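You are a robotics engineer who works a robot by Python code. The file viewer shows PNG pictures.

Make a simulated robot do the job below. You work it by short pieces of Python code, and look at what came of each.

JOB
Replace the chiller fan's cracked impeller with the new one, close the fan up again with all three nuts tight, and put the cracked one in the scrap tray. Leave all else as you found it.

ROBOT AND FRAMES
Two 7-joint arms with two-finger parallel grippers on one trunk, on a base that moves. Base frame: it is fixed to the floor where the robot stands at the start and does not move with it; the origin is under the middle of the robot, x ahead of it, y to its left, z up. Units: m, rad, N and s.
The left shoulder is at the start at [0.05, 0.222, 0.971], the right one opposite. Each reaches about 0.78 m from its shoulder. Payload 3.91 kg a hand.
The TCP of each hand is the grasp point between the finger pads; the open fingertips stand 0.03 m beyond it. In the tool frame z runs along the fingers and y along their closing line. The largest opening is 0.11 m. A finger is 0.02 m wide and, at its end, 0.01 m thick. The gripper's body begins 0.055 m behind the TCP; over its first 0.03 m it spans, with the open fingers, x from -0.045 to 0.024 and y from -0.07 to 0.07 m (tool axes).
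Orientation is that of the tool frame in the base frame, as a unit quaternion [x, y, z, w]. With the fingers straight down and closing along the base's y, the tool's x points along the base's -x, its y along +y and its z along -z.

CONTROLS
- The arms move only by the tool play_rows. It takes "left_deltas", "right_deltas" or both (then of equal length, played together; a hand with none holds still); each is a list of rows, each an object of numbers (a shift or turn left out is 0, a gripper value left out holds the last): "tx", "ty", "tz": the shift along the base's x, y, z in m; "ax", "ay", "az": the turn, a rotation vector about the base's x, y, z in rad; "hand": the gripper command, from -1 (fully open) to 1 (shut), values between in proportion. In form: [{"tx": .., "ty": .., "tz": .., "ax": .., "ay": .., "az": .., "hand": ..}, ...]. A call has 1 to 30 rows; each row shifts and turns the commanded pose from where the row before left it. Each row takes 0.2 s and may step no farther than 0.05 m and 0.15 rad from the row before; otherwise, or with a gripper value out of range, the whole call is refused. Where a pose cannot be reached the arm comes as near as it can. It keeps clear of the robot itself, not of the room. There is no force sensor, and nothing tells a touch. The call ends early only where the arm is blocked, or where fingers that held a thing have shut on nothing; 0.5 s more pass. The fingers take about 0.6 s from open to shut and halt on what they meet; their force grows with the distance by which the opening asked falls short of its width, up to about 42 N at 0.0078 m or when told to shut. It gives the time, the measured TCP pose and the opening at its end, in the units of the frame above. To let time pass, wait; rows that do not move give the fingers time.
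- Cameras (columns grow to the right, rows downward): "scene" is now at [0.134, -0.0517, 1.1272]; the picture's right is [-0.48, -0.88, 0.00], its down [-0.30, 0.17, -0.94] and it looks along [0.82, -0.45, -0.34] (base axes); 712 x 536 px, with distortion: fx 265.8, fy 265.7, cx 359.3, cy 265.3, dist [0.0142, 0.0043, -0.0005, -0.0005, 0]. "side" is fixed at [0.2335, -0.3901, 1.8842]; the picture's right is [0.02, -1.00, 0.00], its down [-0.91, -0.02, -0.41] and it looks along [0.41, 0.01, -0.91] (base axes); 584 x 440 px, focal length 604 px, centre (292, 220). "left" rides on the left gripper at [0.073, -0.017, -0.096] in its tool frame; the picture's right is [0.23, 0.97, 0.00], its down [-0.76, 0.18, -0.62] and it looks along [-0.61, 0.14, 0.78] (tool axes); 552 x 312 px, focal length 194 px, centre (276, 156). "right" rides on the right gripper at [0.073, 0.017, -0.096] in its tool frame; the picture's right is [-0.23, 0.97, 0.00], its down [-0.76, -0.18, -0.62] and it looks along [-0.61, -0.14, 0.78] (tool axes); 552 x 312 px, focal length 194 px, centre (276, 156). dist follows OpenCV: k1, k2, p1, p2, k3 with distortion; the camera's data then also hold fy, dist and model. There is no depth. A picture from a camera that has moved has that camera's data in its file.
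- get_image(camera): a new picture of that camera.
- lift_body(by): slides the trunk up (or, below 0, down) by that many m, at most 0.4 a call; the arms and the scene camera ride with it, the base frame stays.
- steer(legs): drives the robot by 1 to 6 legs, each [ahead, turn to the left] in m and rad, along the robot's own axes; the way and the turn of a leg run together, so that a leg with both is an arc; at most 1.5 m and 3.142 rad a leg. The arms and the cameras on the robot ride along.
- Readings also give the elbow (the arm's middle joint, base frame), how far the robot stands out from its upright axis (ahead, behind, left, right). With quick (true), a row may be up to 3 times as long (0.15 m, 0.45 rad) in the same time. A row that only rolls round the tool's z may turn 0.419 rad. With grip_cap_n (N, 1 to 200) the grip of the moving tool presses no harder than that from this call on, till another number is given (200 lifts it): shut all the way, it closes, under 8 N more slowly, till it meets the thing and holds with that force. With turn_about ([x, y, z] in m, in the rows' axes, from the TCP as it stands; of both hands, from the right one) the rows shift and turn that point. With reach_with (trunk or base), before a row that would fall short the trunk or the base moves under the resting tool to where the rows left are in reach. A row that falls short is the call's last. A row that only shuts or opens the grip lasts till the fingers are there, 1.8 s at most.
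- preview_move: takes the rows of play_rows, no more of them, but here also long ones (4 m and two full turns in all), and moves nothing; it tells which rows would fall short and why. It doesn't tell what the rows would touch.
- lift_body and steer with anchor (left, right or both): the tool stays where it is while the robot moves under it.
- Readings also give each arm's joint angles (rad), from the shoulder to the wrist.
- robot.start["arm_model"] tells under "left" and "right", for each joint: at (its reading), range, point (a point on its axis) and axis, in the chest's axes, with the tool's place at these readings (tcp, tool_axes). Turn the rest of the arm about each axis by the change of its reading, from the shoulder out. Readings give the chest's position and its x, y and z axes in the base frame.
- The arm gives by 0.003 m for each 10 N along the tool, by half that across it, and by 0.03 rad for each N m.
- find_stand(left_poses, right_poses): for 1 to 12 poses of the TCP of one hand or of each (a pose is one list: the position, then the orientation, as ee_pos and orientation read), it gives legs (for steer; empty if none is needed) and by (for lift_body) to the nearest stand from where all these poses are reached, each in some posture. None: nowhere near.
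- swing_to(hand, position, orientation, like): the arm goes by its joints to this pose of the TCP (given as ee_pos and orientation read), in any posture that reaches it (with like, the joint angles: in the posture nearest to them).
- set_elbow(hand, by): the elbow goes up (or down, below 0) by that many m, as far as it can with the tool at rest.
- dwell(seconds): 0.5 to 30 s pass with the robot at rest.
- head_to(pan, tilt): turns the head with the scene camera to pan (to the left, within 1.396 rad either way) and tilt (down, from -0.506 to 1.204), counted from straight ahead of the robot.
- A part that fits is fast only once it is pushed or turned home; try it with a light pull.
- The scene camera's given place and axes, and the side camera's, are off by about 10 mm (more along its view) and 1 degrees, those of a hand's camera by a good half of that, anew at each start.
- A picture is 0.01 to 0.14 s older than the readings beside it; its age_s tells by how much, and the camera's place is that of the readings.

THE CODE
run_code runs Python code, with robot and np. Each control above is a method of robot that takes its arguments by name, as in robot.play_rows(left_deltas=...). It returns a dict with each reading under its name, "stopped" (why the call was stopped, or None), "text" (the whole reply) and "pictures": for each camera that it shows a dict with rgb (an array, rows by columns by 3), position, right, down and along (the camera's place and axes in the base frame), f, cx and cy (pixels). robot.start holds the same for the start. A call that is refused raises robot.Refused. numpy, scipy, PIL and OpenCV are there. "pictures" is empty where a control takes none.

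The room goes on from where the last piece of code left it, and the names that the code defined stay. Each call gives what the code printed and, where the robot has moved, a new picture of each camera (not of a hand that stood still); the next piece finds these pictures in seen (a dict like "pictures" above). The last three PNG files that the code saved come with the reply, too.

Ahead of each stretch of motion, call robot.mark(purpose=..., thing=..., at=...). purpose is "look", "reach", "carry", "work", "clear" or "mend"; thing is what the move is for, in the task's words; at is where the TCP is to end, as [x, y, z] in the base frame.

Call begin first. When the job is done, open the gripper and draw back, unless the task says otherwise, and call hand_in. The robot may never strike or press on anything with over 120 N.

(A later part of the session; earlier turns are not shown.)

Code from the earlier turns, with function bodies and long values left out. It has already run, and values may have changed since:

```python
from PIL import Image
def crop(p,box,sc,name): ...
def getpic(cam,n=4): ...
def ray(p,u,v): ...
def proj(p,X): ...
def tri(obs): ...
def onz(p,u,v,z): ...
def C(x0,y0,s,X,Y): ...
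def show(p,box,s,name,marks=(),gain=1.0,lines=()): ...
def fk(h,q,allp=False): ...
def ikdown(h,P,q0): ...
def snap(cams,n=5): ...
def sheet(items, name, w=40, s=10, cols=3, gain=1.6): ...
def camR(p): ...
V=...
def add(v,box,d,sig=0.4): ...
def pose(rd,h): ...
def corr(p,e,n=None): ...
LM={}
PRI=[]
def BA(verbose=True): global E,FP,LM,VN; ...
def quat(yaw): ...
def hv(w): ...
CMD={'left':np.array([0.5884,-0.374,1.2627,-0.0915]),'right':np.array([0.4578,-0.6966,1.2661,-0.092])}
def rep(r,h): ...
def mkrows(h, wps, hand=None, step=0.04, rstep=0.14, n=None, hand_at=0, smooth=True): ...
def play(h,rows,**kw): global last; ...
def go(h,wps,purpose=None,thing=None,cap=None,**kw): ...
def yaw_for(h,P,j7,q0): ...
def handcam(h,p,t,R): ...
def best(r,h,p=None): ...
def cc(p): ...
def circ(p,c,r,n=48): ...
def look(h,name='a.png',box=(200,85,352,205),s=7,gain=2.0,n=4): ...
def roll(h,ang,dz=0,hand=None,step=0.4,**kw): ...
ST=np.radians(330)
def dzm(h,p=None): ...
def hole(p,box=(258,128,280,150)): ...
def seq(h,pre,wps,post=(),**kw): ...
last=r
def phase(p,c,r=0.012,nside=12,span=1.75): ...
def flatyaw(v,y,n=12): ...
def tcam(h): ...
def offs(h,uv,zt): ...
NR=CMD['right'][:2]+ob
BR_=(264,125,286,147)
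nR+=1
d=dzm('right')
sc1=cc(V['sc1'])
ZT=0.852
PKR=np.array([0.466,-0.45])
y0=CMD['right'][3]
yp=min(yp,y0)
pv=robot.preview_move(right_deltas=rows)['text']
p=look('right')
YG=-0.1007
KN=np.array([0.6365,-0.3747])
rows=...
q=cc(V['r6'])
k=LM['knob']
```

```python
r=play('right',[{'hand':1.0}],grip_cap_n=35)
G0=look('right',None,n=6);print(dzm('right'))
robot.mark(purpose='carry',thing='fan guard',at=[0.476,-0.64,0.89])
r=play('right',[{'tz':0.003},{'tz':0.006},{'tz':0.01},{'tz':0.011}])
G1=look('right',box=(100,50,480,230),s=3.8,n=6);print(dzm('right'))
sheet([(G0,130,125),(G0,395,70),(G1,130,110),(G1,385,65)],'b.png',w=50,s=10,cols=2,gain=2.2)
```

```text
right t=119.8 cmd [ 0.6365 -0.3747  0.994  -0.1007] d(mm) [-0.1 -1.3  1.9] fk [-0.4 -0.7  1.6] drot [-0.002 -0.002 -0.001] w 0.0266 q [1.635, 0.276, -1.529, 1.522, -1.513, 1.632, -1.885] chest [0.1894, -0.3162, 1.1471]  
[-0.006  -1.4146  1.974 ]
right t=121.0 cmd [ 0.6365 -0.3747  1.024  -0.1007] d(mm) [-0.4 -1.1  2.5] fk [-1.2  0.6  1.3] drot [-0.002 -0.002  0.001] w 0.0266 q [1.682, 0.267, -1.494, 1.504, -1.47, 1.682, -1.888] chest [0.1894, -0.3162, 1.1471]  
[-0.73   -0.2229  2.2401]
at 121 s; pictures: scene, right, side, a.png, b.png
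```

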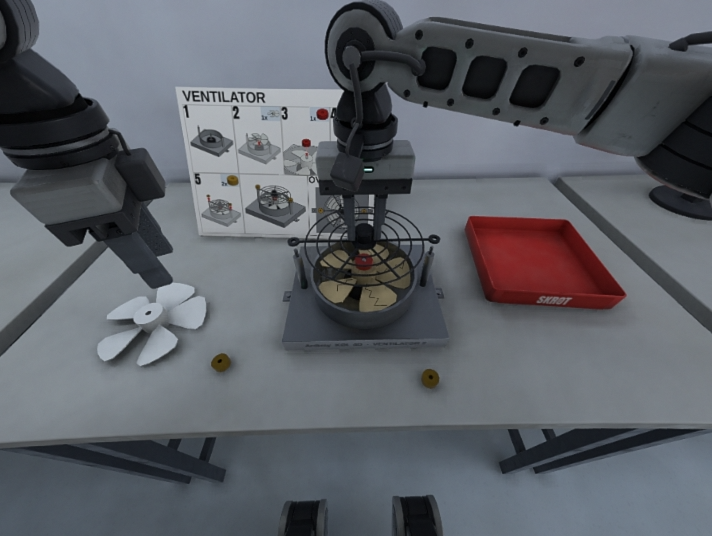

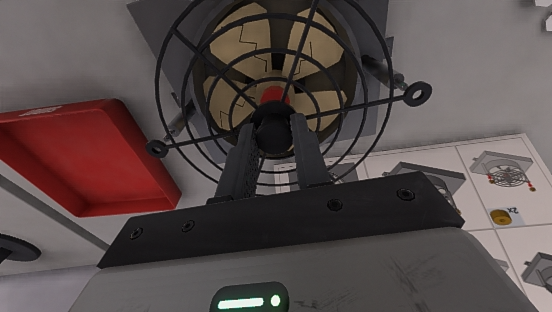

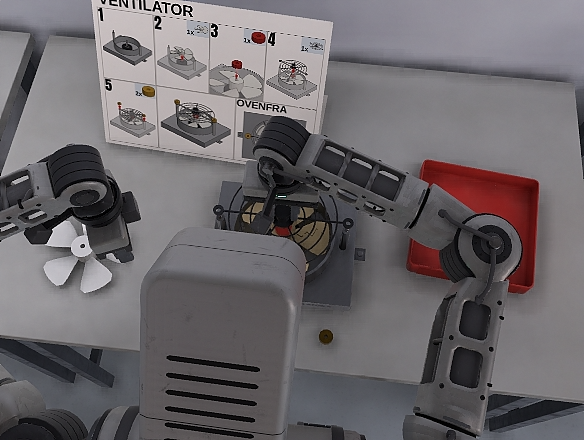

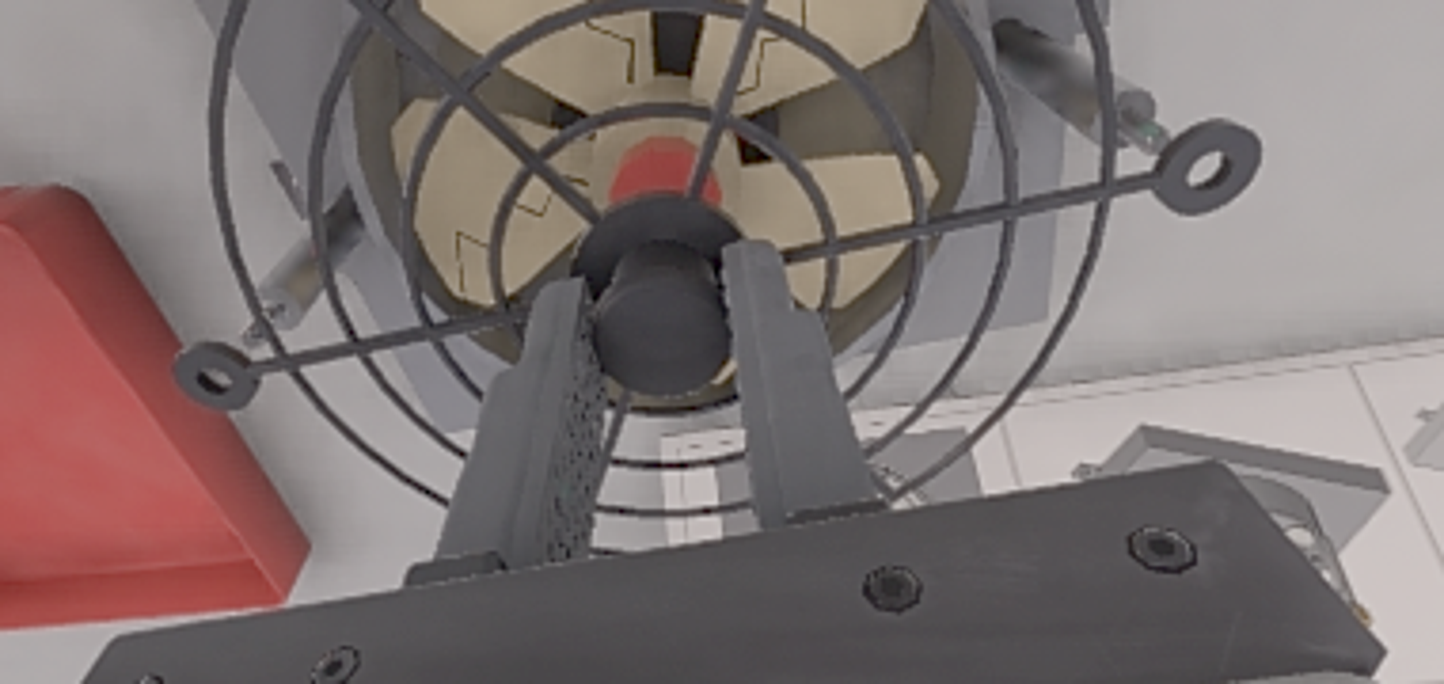

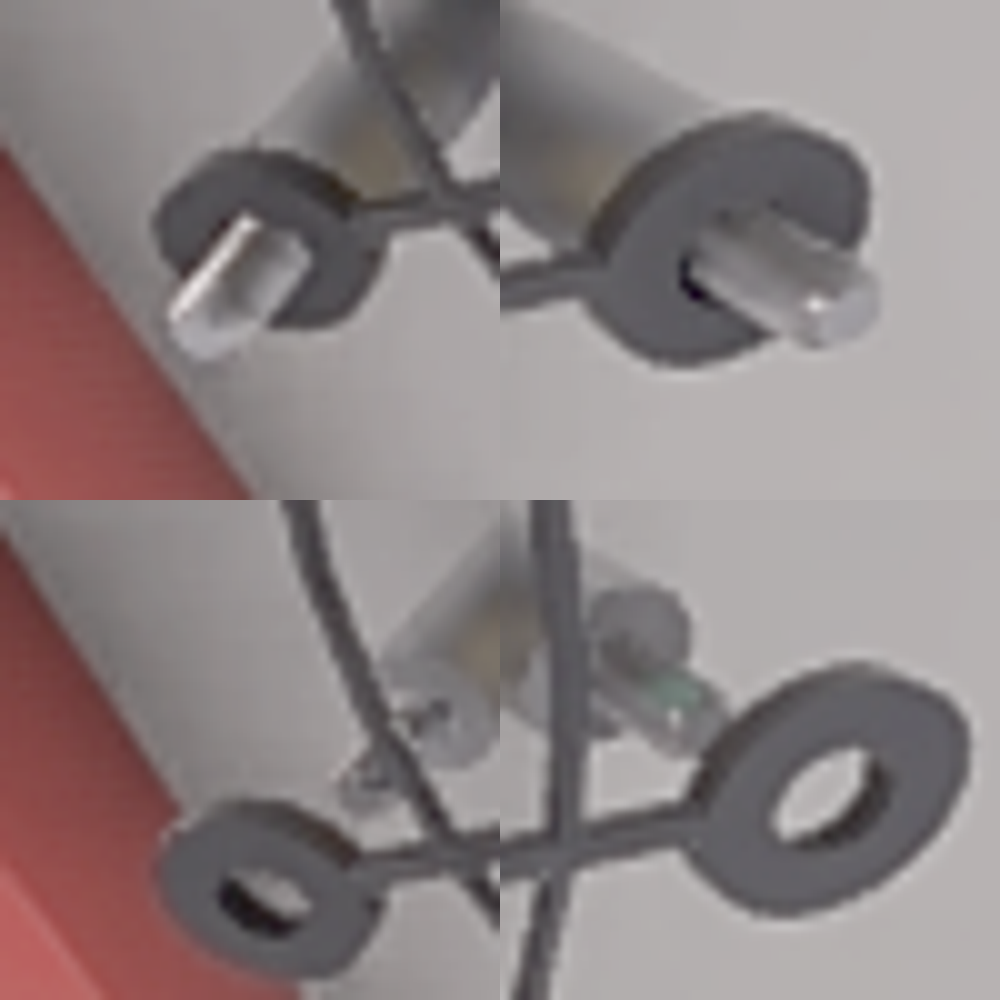

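```python
PKG=np.array([0.476,-0.64])
rows=seq('right',[],[[0.60,-0.44,1.032,YG],[0.51,-0.585,1.02,YG],[*PKG,0.96,YG],[*PKG,0.901,YG]],[{'tz':-0.007},{'tz':-0.004}],step=0.035)
pv=robot.preview_move(right_deltas=rows)['text'];print(pv)
assert 'every row' in pv
r=play('right',rows)
G2=look('right',box=(100,50,480,230),s=3.8,n=6);print(dzm('right'))
P5=snap(['scene','side','left'],6)
sheet([(P5['scene'],344,240),(P5['side'],262,210),(P5['left'],240,185)],'b.png',w=40,s=12,gain=1.6)
```

```text
every row is in reach
right t=124.3 cmd [ 0.476  -0.64    0.89   -0.1007] d(mm) [-1.1 -0.4  1.7] fk [-0.9 -0.2  1.7] drot [-0.002 -0.002  0.001] w 0.0266 q [1.365, 1.372, -1.606, 2.274, -1.758, 1.415, -2.217] chest [0.1892, -0.315, 1.1462]  
[-0.9754 -0.3706  1.6708]
at 124 s; pictures: scene, right, side, a.png, b.png
```

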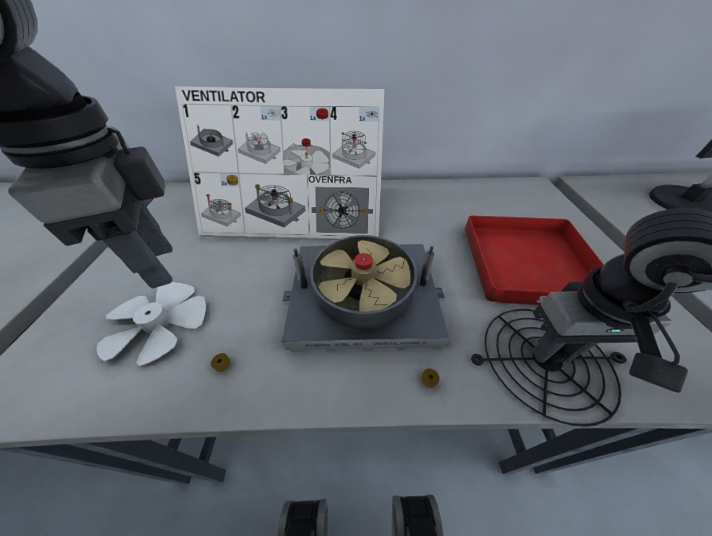

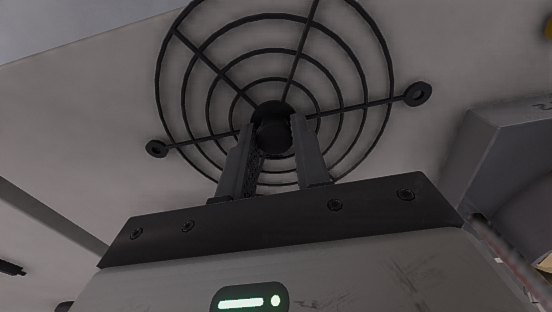

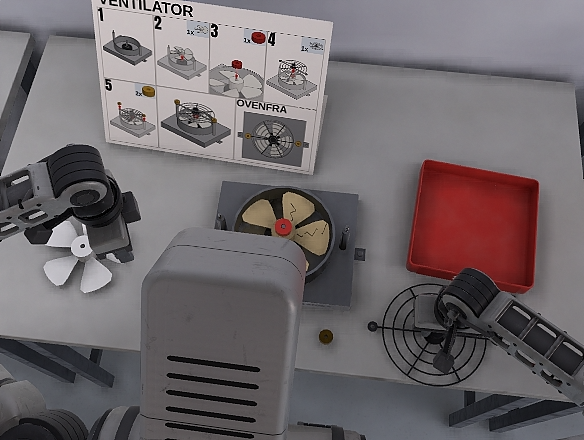

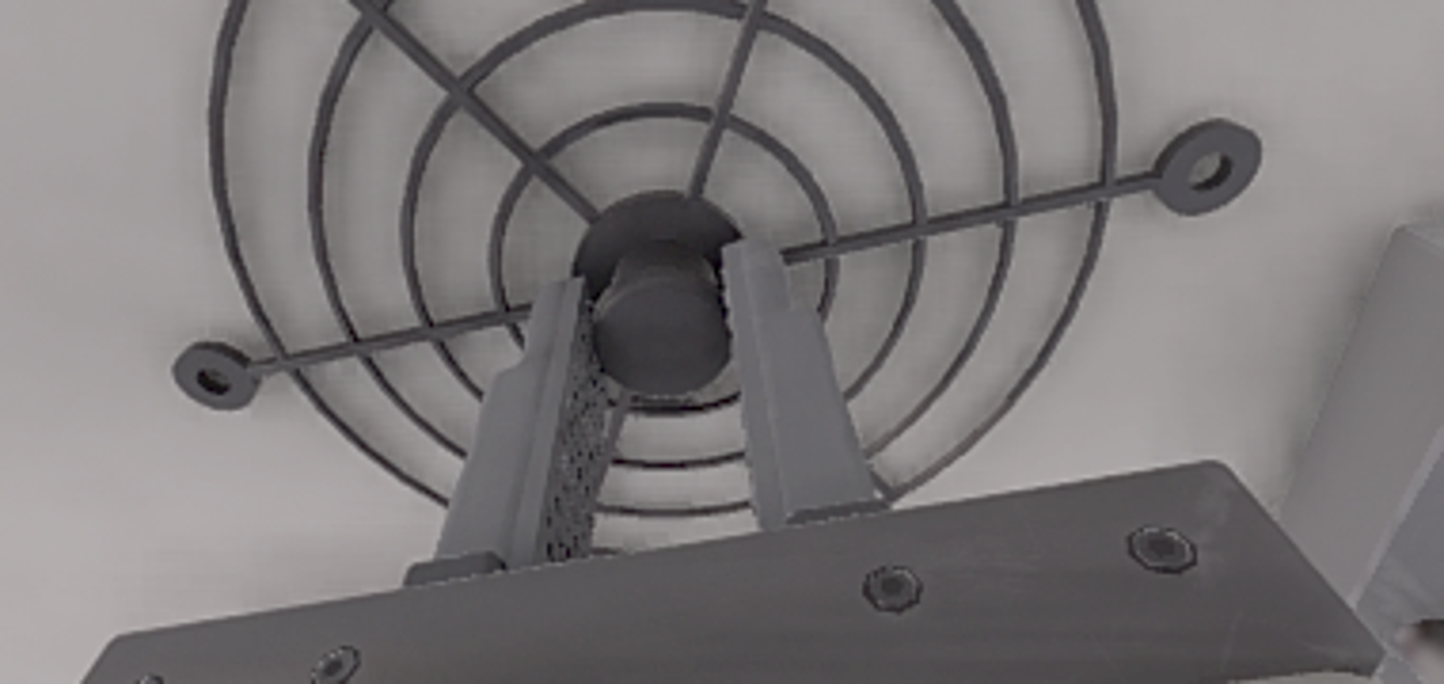

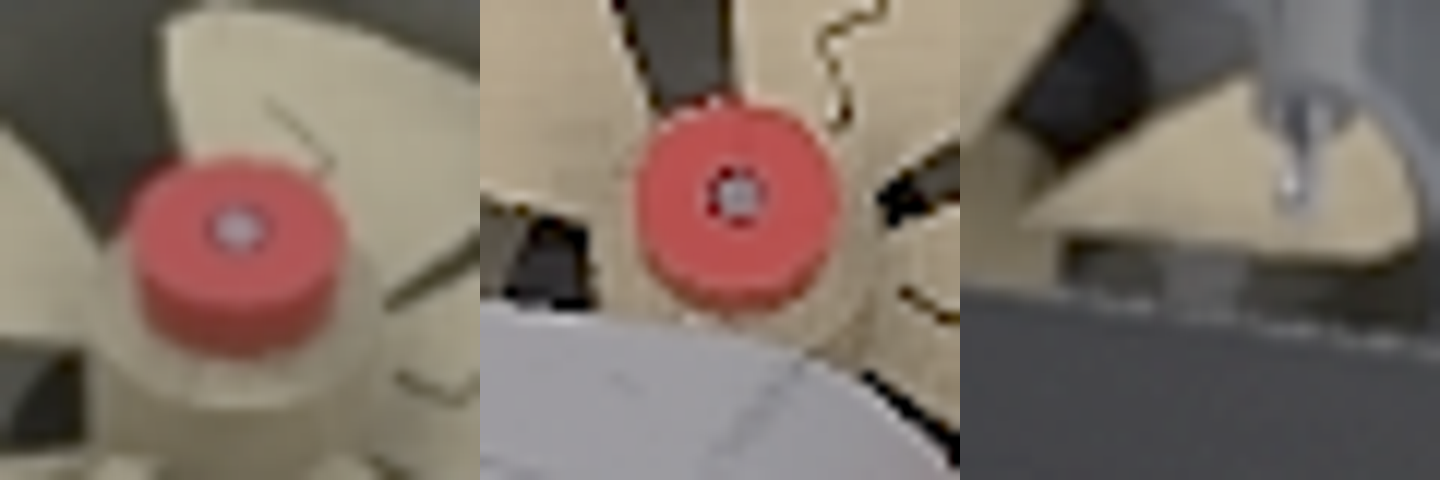

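```python
V['sc5']=P5['scene']
print(tri([(cc(V['sc5']),*C(344,240,12,238,228)),(cc(V['sd']),*C(262,210,12,257,196))]))
HC=np.array([0.637,-0.3746])
o,d=ray(cc(V['sc5']),*C(344,240,12,238,228));print('on axis',o+d*(HC[0]-o[0])/d[0])
robot.mark(purpose='clear',thing='fan guard',at=[0.52,-0.64,1.03])
r=play('right',seq('right',[{'tz':-0.001},{'hand':hv(0.056)},{'tz':0.0},{'tz':0.012},{'tz':0.025}],[[0.52,-0.64,1.03,YG]],step=0.035))
yh,q=yaw_for('left',[*HC,0.97],-2.6,last['left_joint angles']);print(yh,q)
r=go('left',[[0.625,-0.33,1.045,yh+0.9],[*HC,1.025,yh+0.4],[*HC,0.995,yh]],'reach','hub nut',rstep=0.148,hand=0.048)
V['l6']=look('left',box=(60,0,500,230),s=3.2,n=6,gain=1.7)
show(V['l6'],(230,75,315,160),11,'b.png',gain=2)
show(P5['scene'],(278,105,340,182),12,'c.png',gain=1)
```

```text
(array([ 0.6363, -0.3745,  0.9467]), [0.0002, 0.0002])
on axis [ 0.637  -0.3748  0.9459]
right t=126.9 cmd [ 0.52   -0.64    1.03   -0.1007] d(mm) [0.3 0.1 2.4] fk [-0.1  0.4  1. ] drot [-0.002 -0.002  0.001] w 0.0556 q [1.665, 1.236, -1.407, 2.101, -1.415, 1.77, -2.25] chest [0.189, -0.3165, 1.1463]  
-3.9579142903942923 [ 1.6304  0.1661 -1.6203  1.4339  1.6345 -1.5397 -2.6   ]
left t=131.3 cmd [ 0.637  -0.3746  0.995  -3.9579] d(mm) [-0.1 -0.6  0.3] fk [-0.5  0.2 -0.7] drot [-0.003 -0.003 -0.003] w 0.0479 q [1.614, 0.166, -1.503, 1.431, 1.602, -1.648, -2.599] chest [0.189, -0.3166, 1.1464]
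at 131 s; pictures: scene, right, left, side, a.png, b.png, c.png
```

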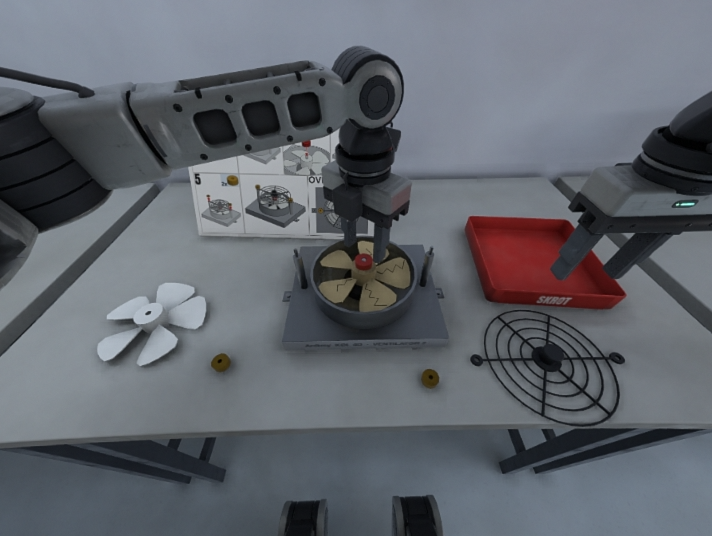

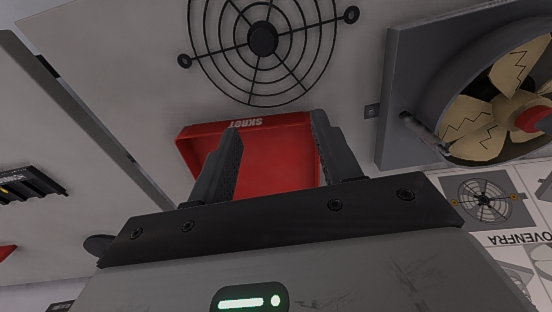

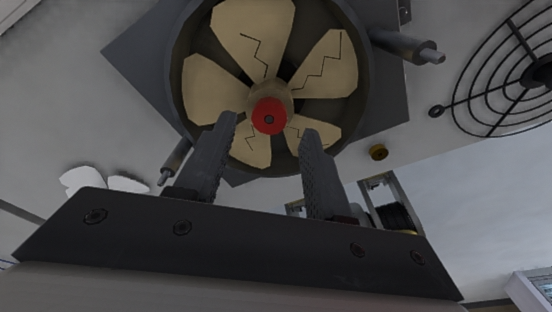

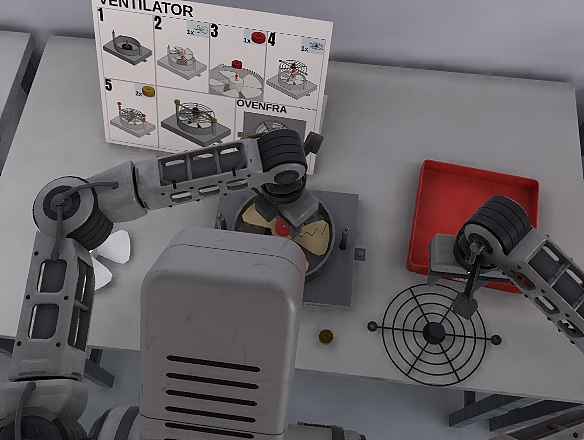

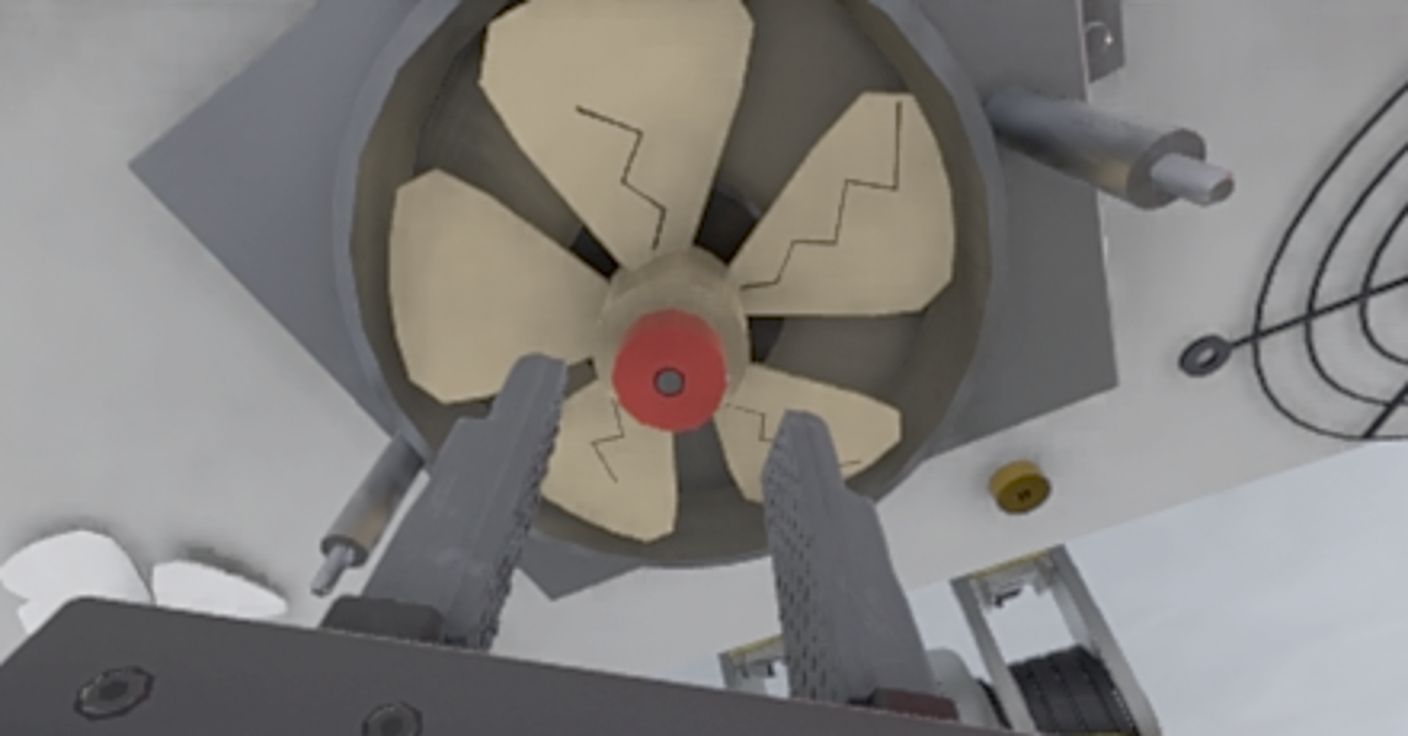

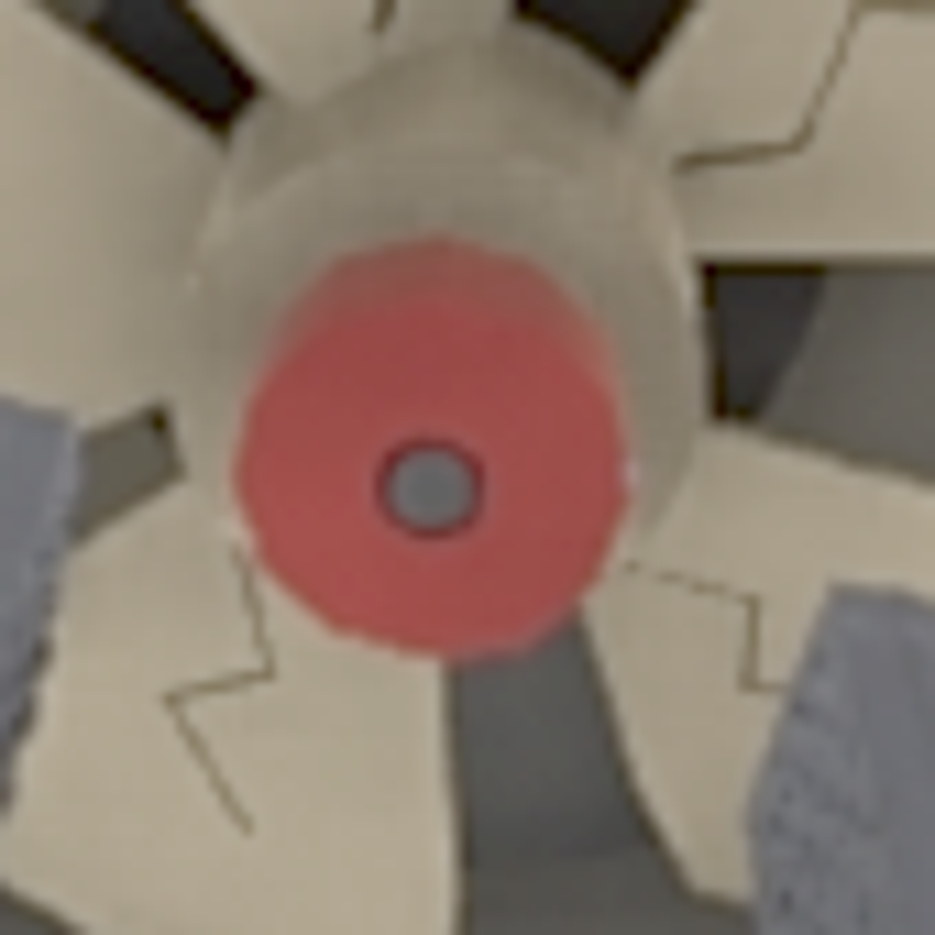

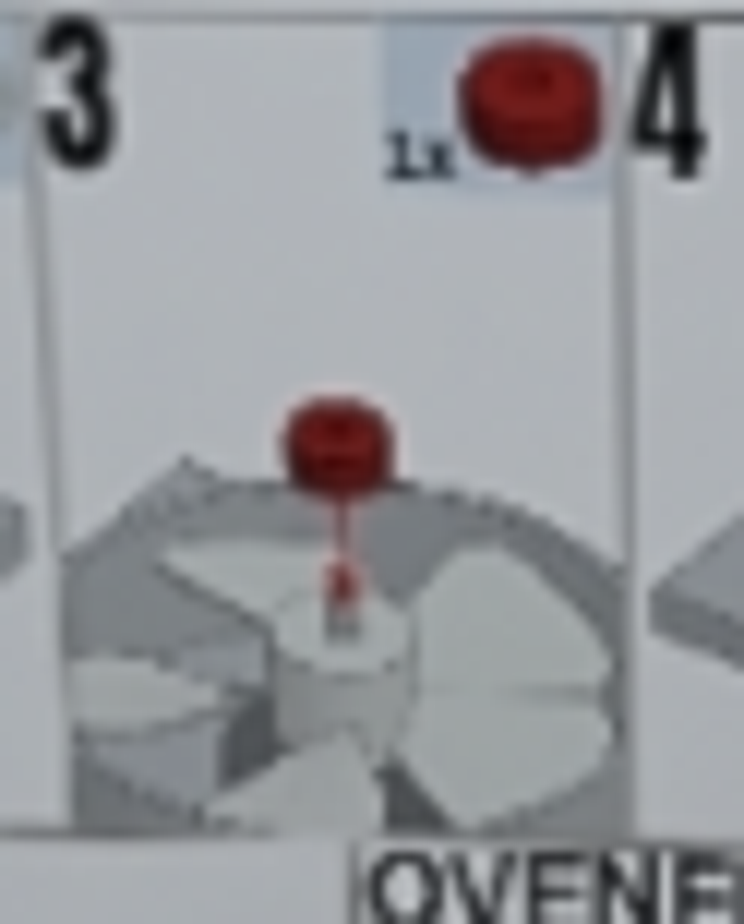

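```python
add('sc5',(344,240,12),dict(hub=(238,230)));add('sd',(262,210,12),dict(hub=(257,196)));add('l6',(230,75,11),dict(hub=(431,488)),0.3)
add('l6',(60,0,3.2),dict(BL=(128,164),FR=(1119,386),FL=(553,602)),0.5)
PRI.append(lambda L:(L['hub']-(L['nutL']+L['nutR'])/2)[:2]/0.0002)
BA(['hub','nutL','nutR','imp'])
c=LM['hub'];q=cc(V['l6'])
ph=phase(V['l6'],c,0.014);print(ph,flatyaw(ph['vertex'],-4.0))
V['r7']=look('right',None,n=6);qr=cc(V['r7']);qs=cc(V['sc5'])
def LL(q):return [circ(q,c,.014),circ(q,c-[0,0,.012],.014),circ(q,c-[0,0,.012],.02)]
a=show(V['l6'],(230,70,315,155),8,None,gain=2,lines=LL(q));b=show(V['r7'],(467,75,552,160),8,None,gain=2,lines=LL(qr))
im=Image.new('RGB',(1360,680));im.paste(a,(0,0));im.paste(b,(680,0));im.save('a.png')
show(V['sc5'],(330,240,400,300),14,'b.png',gain=1.5,lines=LL(qs))
```

```text
scene [-0.0023 -0.0064  0.0076 -0.0073 -0.0013  0.0031  0.0016]
side [-0.0032  0.     -0.0127 -0.0058  0.0089  0.0047 -0.0012]
left [ 0.0051 -0.0029  0.0038 -0.0047 -0.0011 -0.0091 -0.0005]
right [ 0.001   0.0014 -0.0064  0.006  -0.002   0.0051  0.0009]
fp [-0.0003  0.0007  0.0001] rms 0.49478947881668844
hub [ 0.637  -0.3746  0.9457] [0.0004 0.0004 0.0011]
imp [ 0.6225 -0.012   0.8796] [0.0007 0.0007 0.0011]
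nutL [ 0.6479 -0.2672  0.9728] [0.0004 0.0004 0.0009]
nutR [ 0.6262 -0.482   0.9729] [0.0004 0.0004 0.0009]
bad ('l1', 'sFL') [ 0.3727 -0.9512]
{'r': np.float64(0.01438), 'dxy': array([-0.1972, -0.1069]), 'amp': np.float64(0.217), 'vertex': np.float64(-0.09615555583170037)} -4.023146372818942
at 131 s; pictures: a.png, b.png
```

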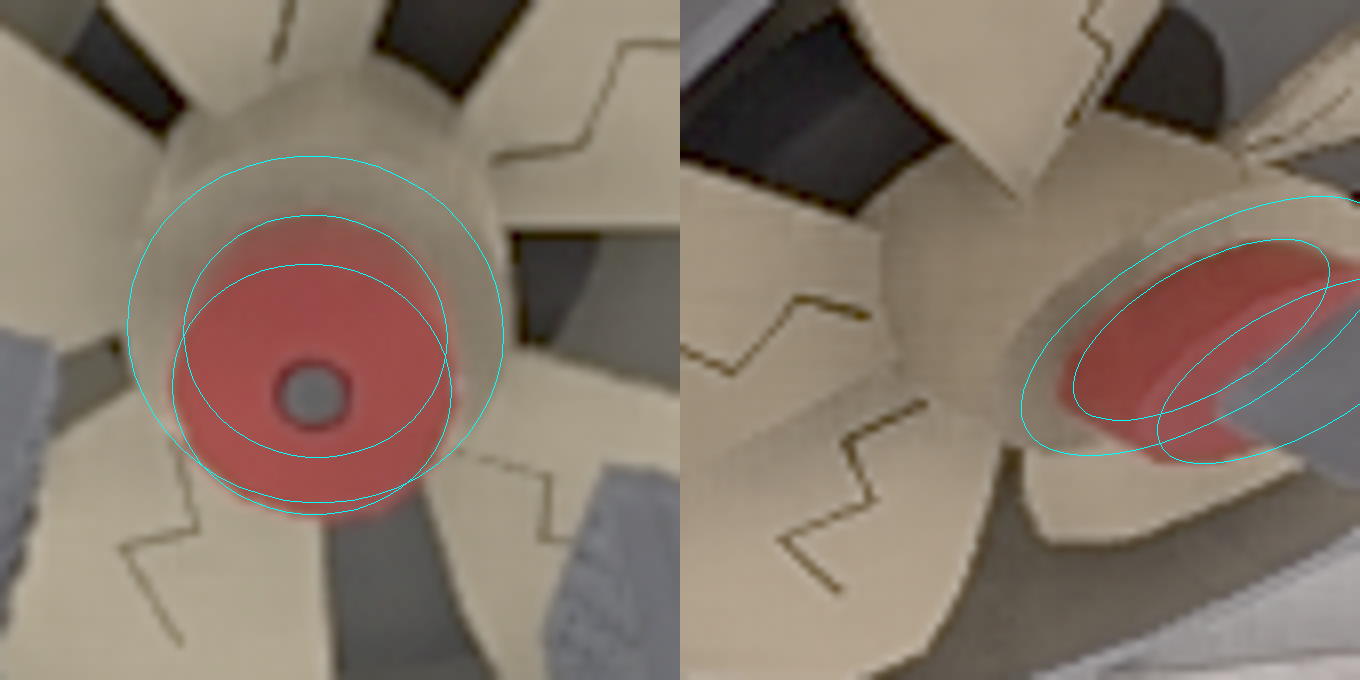

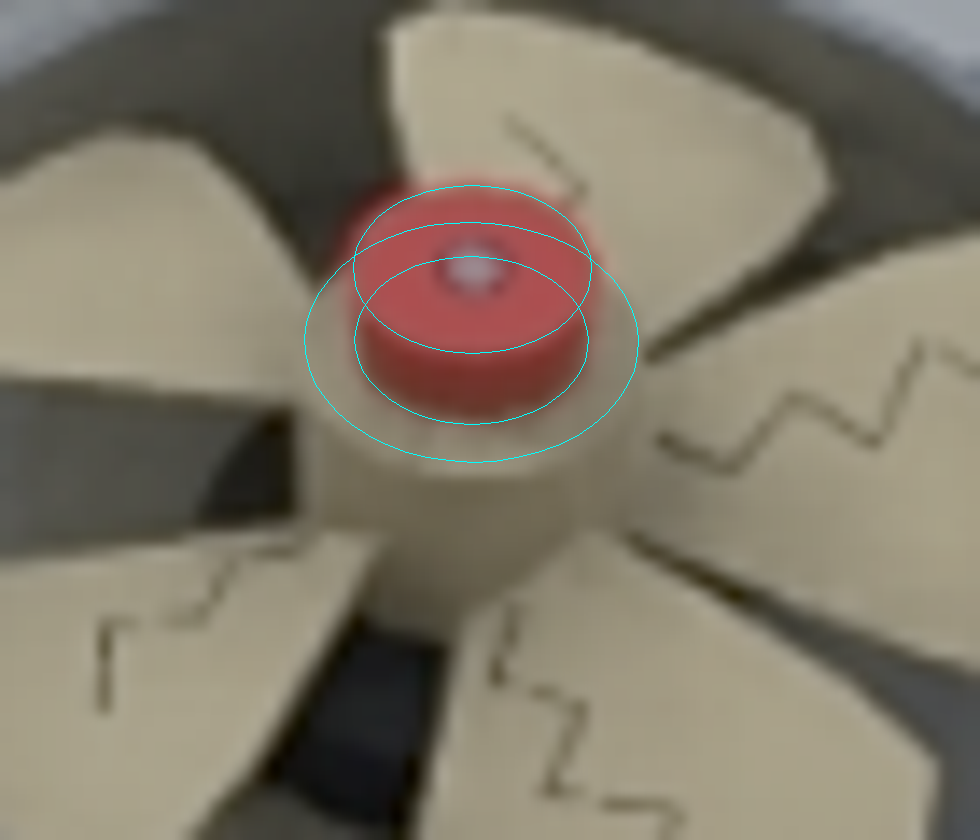

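```python
HL=np.array([0.6372,-0.3747])
r=go('left',[[*HL,0.966,-4.023]],'reach','hub nut',step=0.015)
H0=look('left',None);print(hole(H0),proj(tcam('left'),[0,0,0.0202]))
robot.mark(purpose='work',thing='hub nut',at=[*map(float,HL),0.967])
r=play('left',[{'hand':1.0},{'az':0.1},{'az':0.15},{'az':0.15}],grip_cap_n=35)
H1=look('left',None);print(dzm('left'))
sheet([(H0,195,55),(H1,195,55)],'a.png',w=140,s=5,gain=1.8)
```

```text
left t=132.2 cmd [ 0.6372 -0.3747  0.966  -4.023 ] d(mm) [-1.3  0.5 -1.3] fk [-1.1  0.9 -1. ] drot [-0.003 -0.001 -0.001] w 0.0479 q [1.562, 0.171, -1.531, 1.442, 1.557, -1.606, -2.658] chest [0.1891, -0.3165, 1.1464]  
[268.5726 138.9735] [268.9393 139.2766]
left t=134.2 cmd [ 0.6372 -0.3747  0.966  -3.623 ] d(mm) [-1.2 -0.1  0.4] fk [-1.7  0.6 -0.5] drot [-0.    -0.002  0.003] w 0.0289 q [1.567, 0.171, -1.536, 1.443, 1.564, -1.602, -2.257] chest [0.189, -0.3165, 1.1464]  
[-1.583   0.164   0.0857]
at 134 s; pictures: scene, left, side, a.png
```

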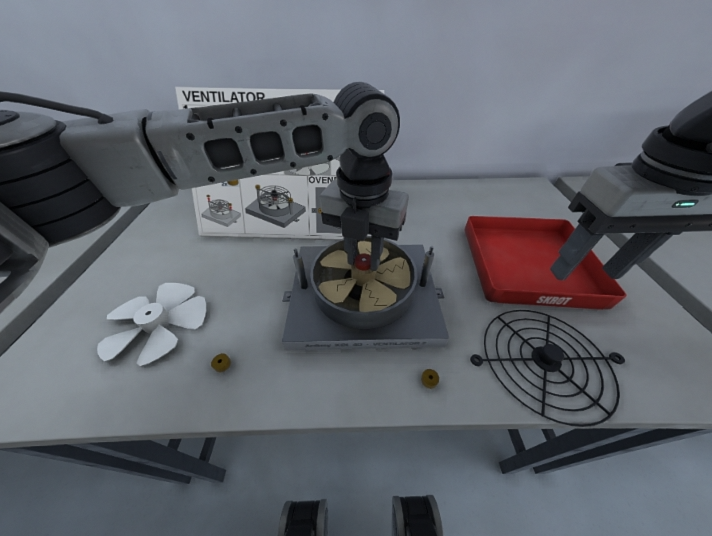

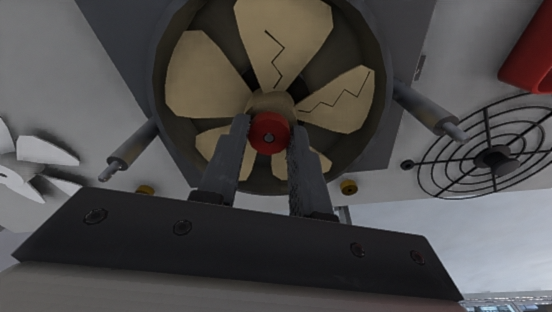

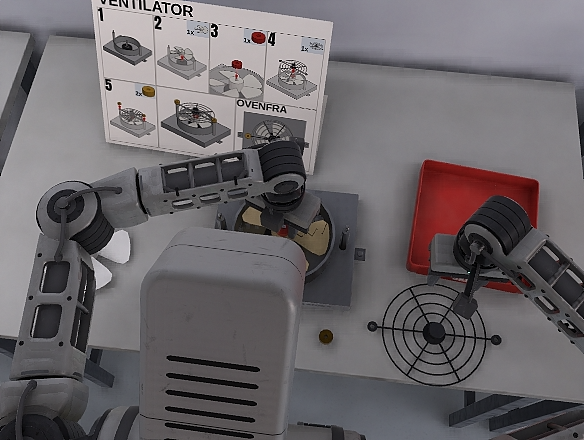

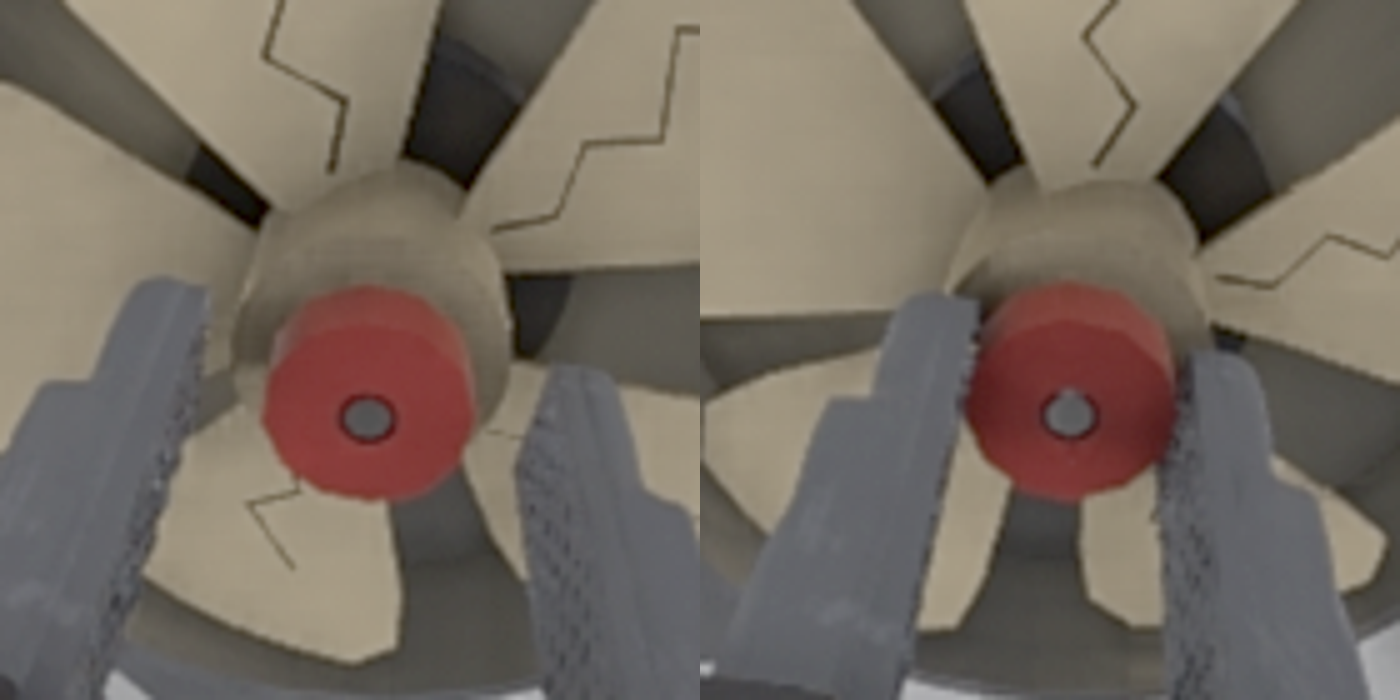

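```python
robot.mark(purpose='work',thing='hub nut',at=[*map(float,HL),0.974])
r=play('left',roll('left',5.14,0.001));nH=1;ims=[]
p=look('left',None);print(1,dzm('left'),hole(p));ims.append((p,235,95))
pulled=False
for k in range(4):
    r=play('left',[{'hand':hv(0.042),'tz':-0.003 if pulled else 0.0}]+roll('left',-ST))
    pulled=k>=1
    r=play('left',[{'hand':1.0}]+roll('left',ST,0.00115)+([{'tz':0.003}] if pulled else []));nH+=1
    p=look('left',None);d=dzm('left');print(nH,d,hole(p));ims.append((p,235,95))
    if pulled and d[2]>-1.9:break
sheet(ims,'a.png',w=70,s=6,gain=2,cols=3)
```

```text
left t=137.3 cmd [ 0.6372 -0.3747  0.967   1.517 ] d(mm) [-0.2  0.7  0.5] fk [-0.4  0.6  0.1] drot [0.    0.    0.006] w 0.0289 q [1.548, 0.168, -1.506, 1.438, 1.539, -1.627, 2.882] chest [0.189, -0.3162, 1.1466]  
1 [-0.2285  0.3979  0.0481] [269.5753 138.859 ]
left t=141.4 cmd [ 0.6372 -0.3747  0.967  -4.2426] d(mm) [-0.1  0.2  0.5] fk [-0.7  0.7  1. ] drot [ 0.003  0.001 -0.006] w 0.0419 q [1.566, 0.166, -1.531, 1.435, 1.56, -1.613, -2.887] chest [0.1894, -0.3164, 1.1479]  
left t=145.6 cmd [ 0.6372 -0.3747  0.9681  1.517 ] d(mm) [-0.5  0.3  0.6] fk [-1.3 -0.2  0.5] drot [0.004 0.001 0.   ] w 0.0278 q [1.553, 0.164, -1.508, 1.436, 1.545, -1.63, 2.878] chest [0.1891, -0.3152, 1.1468]  
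2 [-1.1122  0.1631  0.4742] [269.2761 138.5529]
left t=149.7 cmd [ 0.6372 -0.3747  0.9681 -4.2426] d(mm) [-0.5  0.   0.4] fk [-1.5 -0.5  0.3] drot [ 0.002  0.003 -0.003] w 0.0418 q [1.557, 0.164, -1.515, 1.435, 1.552, -1.623, -2.885] chest [0.1881, -0.3159, 1.1471]  
left t=154.2 cmd [ 0.6372 -0.3747  0.9723  1.517 ] d(mm) [-0.8  0.  -3.6] fk [-0.7  0.7 -2.8] drot [0.003 0.003 0.   ] w 0.0277 q [1.557, 0.166, -1.51, 1.436, 1.548, -1.63, 2.878] chest [0.1886, -0.316, 1.1466]  
3 [-0.6061  0.1241 -3.5472] [269.2057 138.7567]
left t=158.1 cmd [ 0.6372 -0.3747  0.9693 -4.2426] d(mm) [-1.   0.1 -0.3] fk [-1.1  0.5  1. ] drot [ 0.005  0.004 -0.002] w 0.0419 q [1.566, 0.166, -1.529, 1.435, 1.562, -1.614, -2.883] chest [0.1894, -0.3163, 1.1496]  
left t=162.3 cmd [ 0.6372 -0.3747  0.9734  1.517 ] d(mm) [-0.4 -0.4 -1.8] fk [-1.3  0.2 -2.2] drot [0.006 0.003 0.   ] w 0.0285 q [1.567, 0.164, -1.524, 1.435, 1.56, -1.621, 2.88] chest [0.1885, -0.3148, 1.1486]  
4 [-0.4424 -0.1527 -2.0829] [269.2457 138.221 ]
left t=166.1 cmd [ 0.6372 -0.3747  0.9704 -4.2426] d(mm) [-0.8 -0.6  1.4] fk [-0.9 -0.2  0.6] drot [ 0.002  0.003 -0.005] w 0.0417 q [1.553, 0.166, -1.506, 1.436, 1.546, -1.628, -2.885] chest [0.1888, -0.3166, 1.1486]  
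left t=170.5 cmd [ 0.6372 -0.3747  0.9746  1.517 ] d(mm) [-0.5 -0.5  1.7] fk [-0.7  0.3  1.5] drot [ 0.003 -0.    -0.001] w 0.0276 q [1.574, 0.166, -1.518, 1.435, 1.566, -1.625, 2.882] chest [0.1886, -0.3164, 1.1488]  
5 [-0.79   -0.1823  1.0281] [269.3679 138.2838]
at 170 s; pictures: scene, left, side, a.png
```

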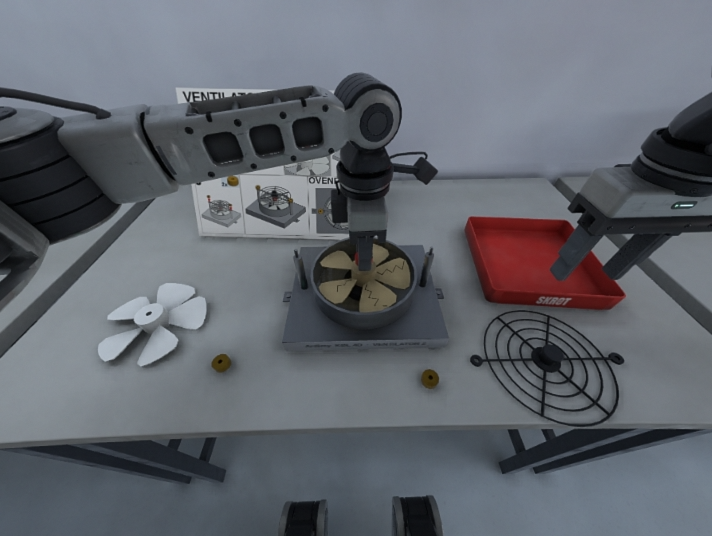

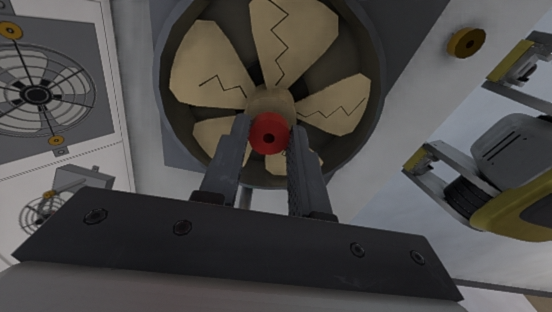

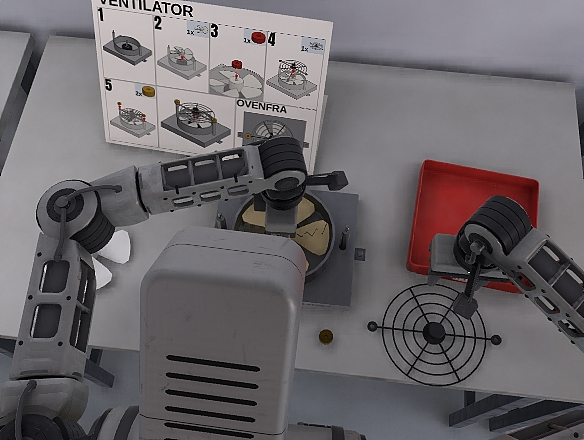

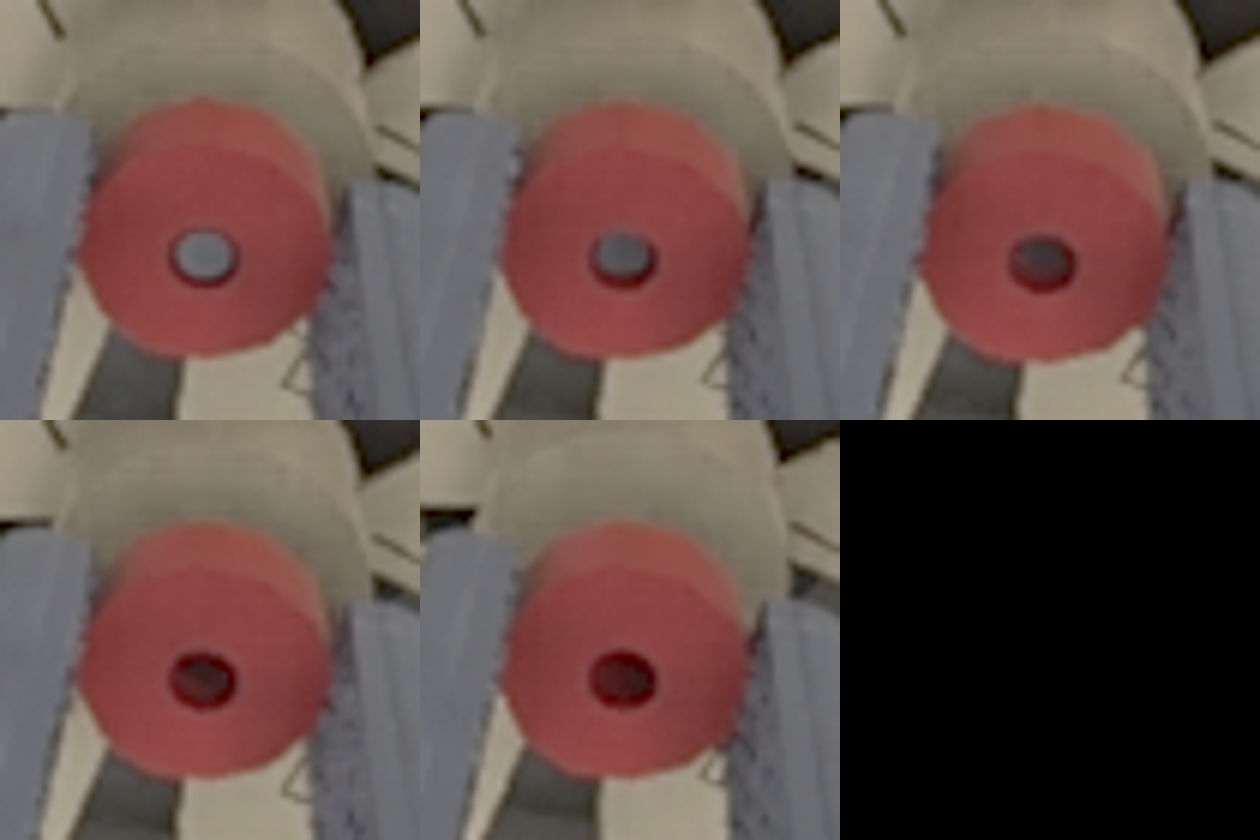

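```python
PKH=np.array([0.495,-0.205])
yp,q=yaw_for('left',[*PKH,0.885],2.8,last['left_joint angles']);print(yp,q)
y0=CMD['left'][3];yp=min(yp,y0);PKH_yaw=float(yp)
robot.mark(purpose='carry',thing='hub nut',at=[*map(float,PKH),0.884])
rows=seq('left',[{'tz':0.006},{'tz':0.012}],[[HL[0]-0.016,HL[1]+0.008,1.005,y0-0.03],[0.56,-0.305,1.005,yp+0.1],[PKH[0]+0.008,PKH[1]-0.015,0.96,yp],[*PKH,0.925,yp],[*PKH,0.895,yp]],[{'tz':-0.007},{'tz':-0.004}],step=0.035)
pv=robot.preview_move(left_deltas=rows)['text'];print(pv)
assert 'every row' in pv
r=play('left',rows)
p=look('left',None);print(dzm('left'),hole(p))
show(V['l4'],(285,0,425,85),9,'a.png',gain=1.0)
show(V['sc5'],(90,275,215,372),10,'b.png',gain=1.0)
show(V['l2'],(105,118,200,195),11,'c.png',gain=1.0)
```

```text
1.1706943964426992 [ 1.3966  0.8092 -1.7041  2.3238  1.3045 -1.4662  2.8   ]
every row is in reach
left t=173.5 cmd [ 0.495  -0.205   0.884   1.1707] d(mm) [-1.6 -1.9  0. ] fk [-1.9 -0.4  1.4] drot [ 0.004  0.005 -0.001] w 0.0276 q [1.368, 0.81, -1.656, 2.332, 1.312, -1.503, 2.8] chest [0.1887, -0.3157, 1.1466]  
[-1.5503 -1.1604  0.7744] [268.9902 138.1214]
at 174 s; pictures: scene, left, side, a.png, b.png, c.png
```

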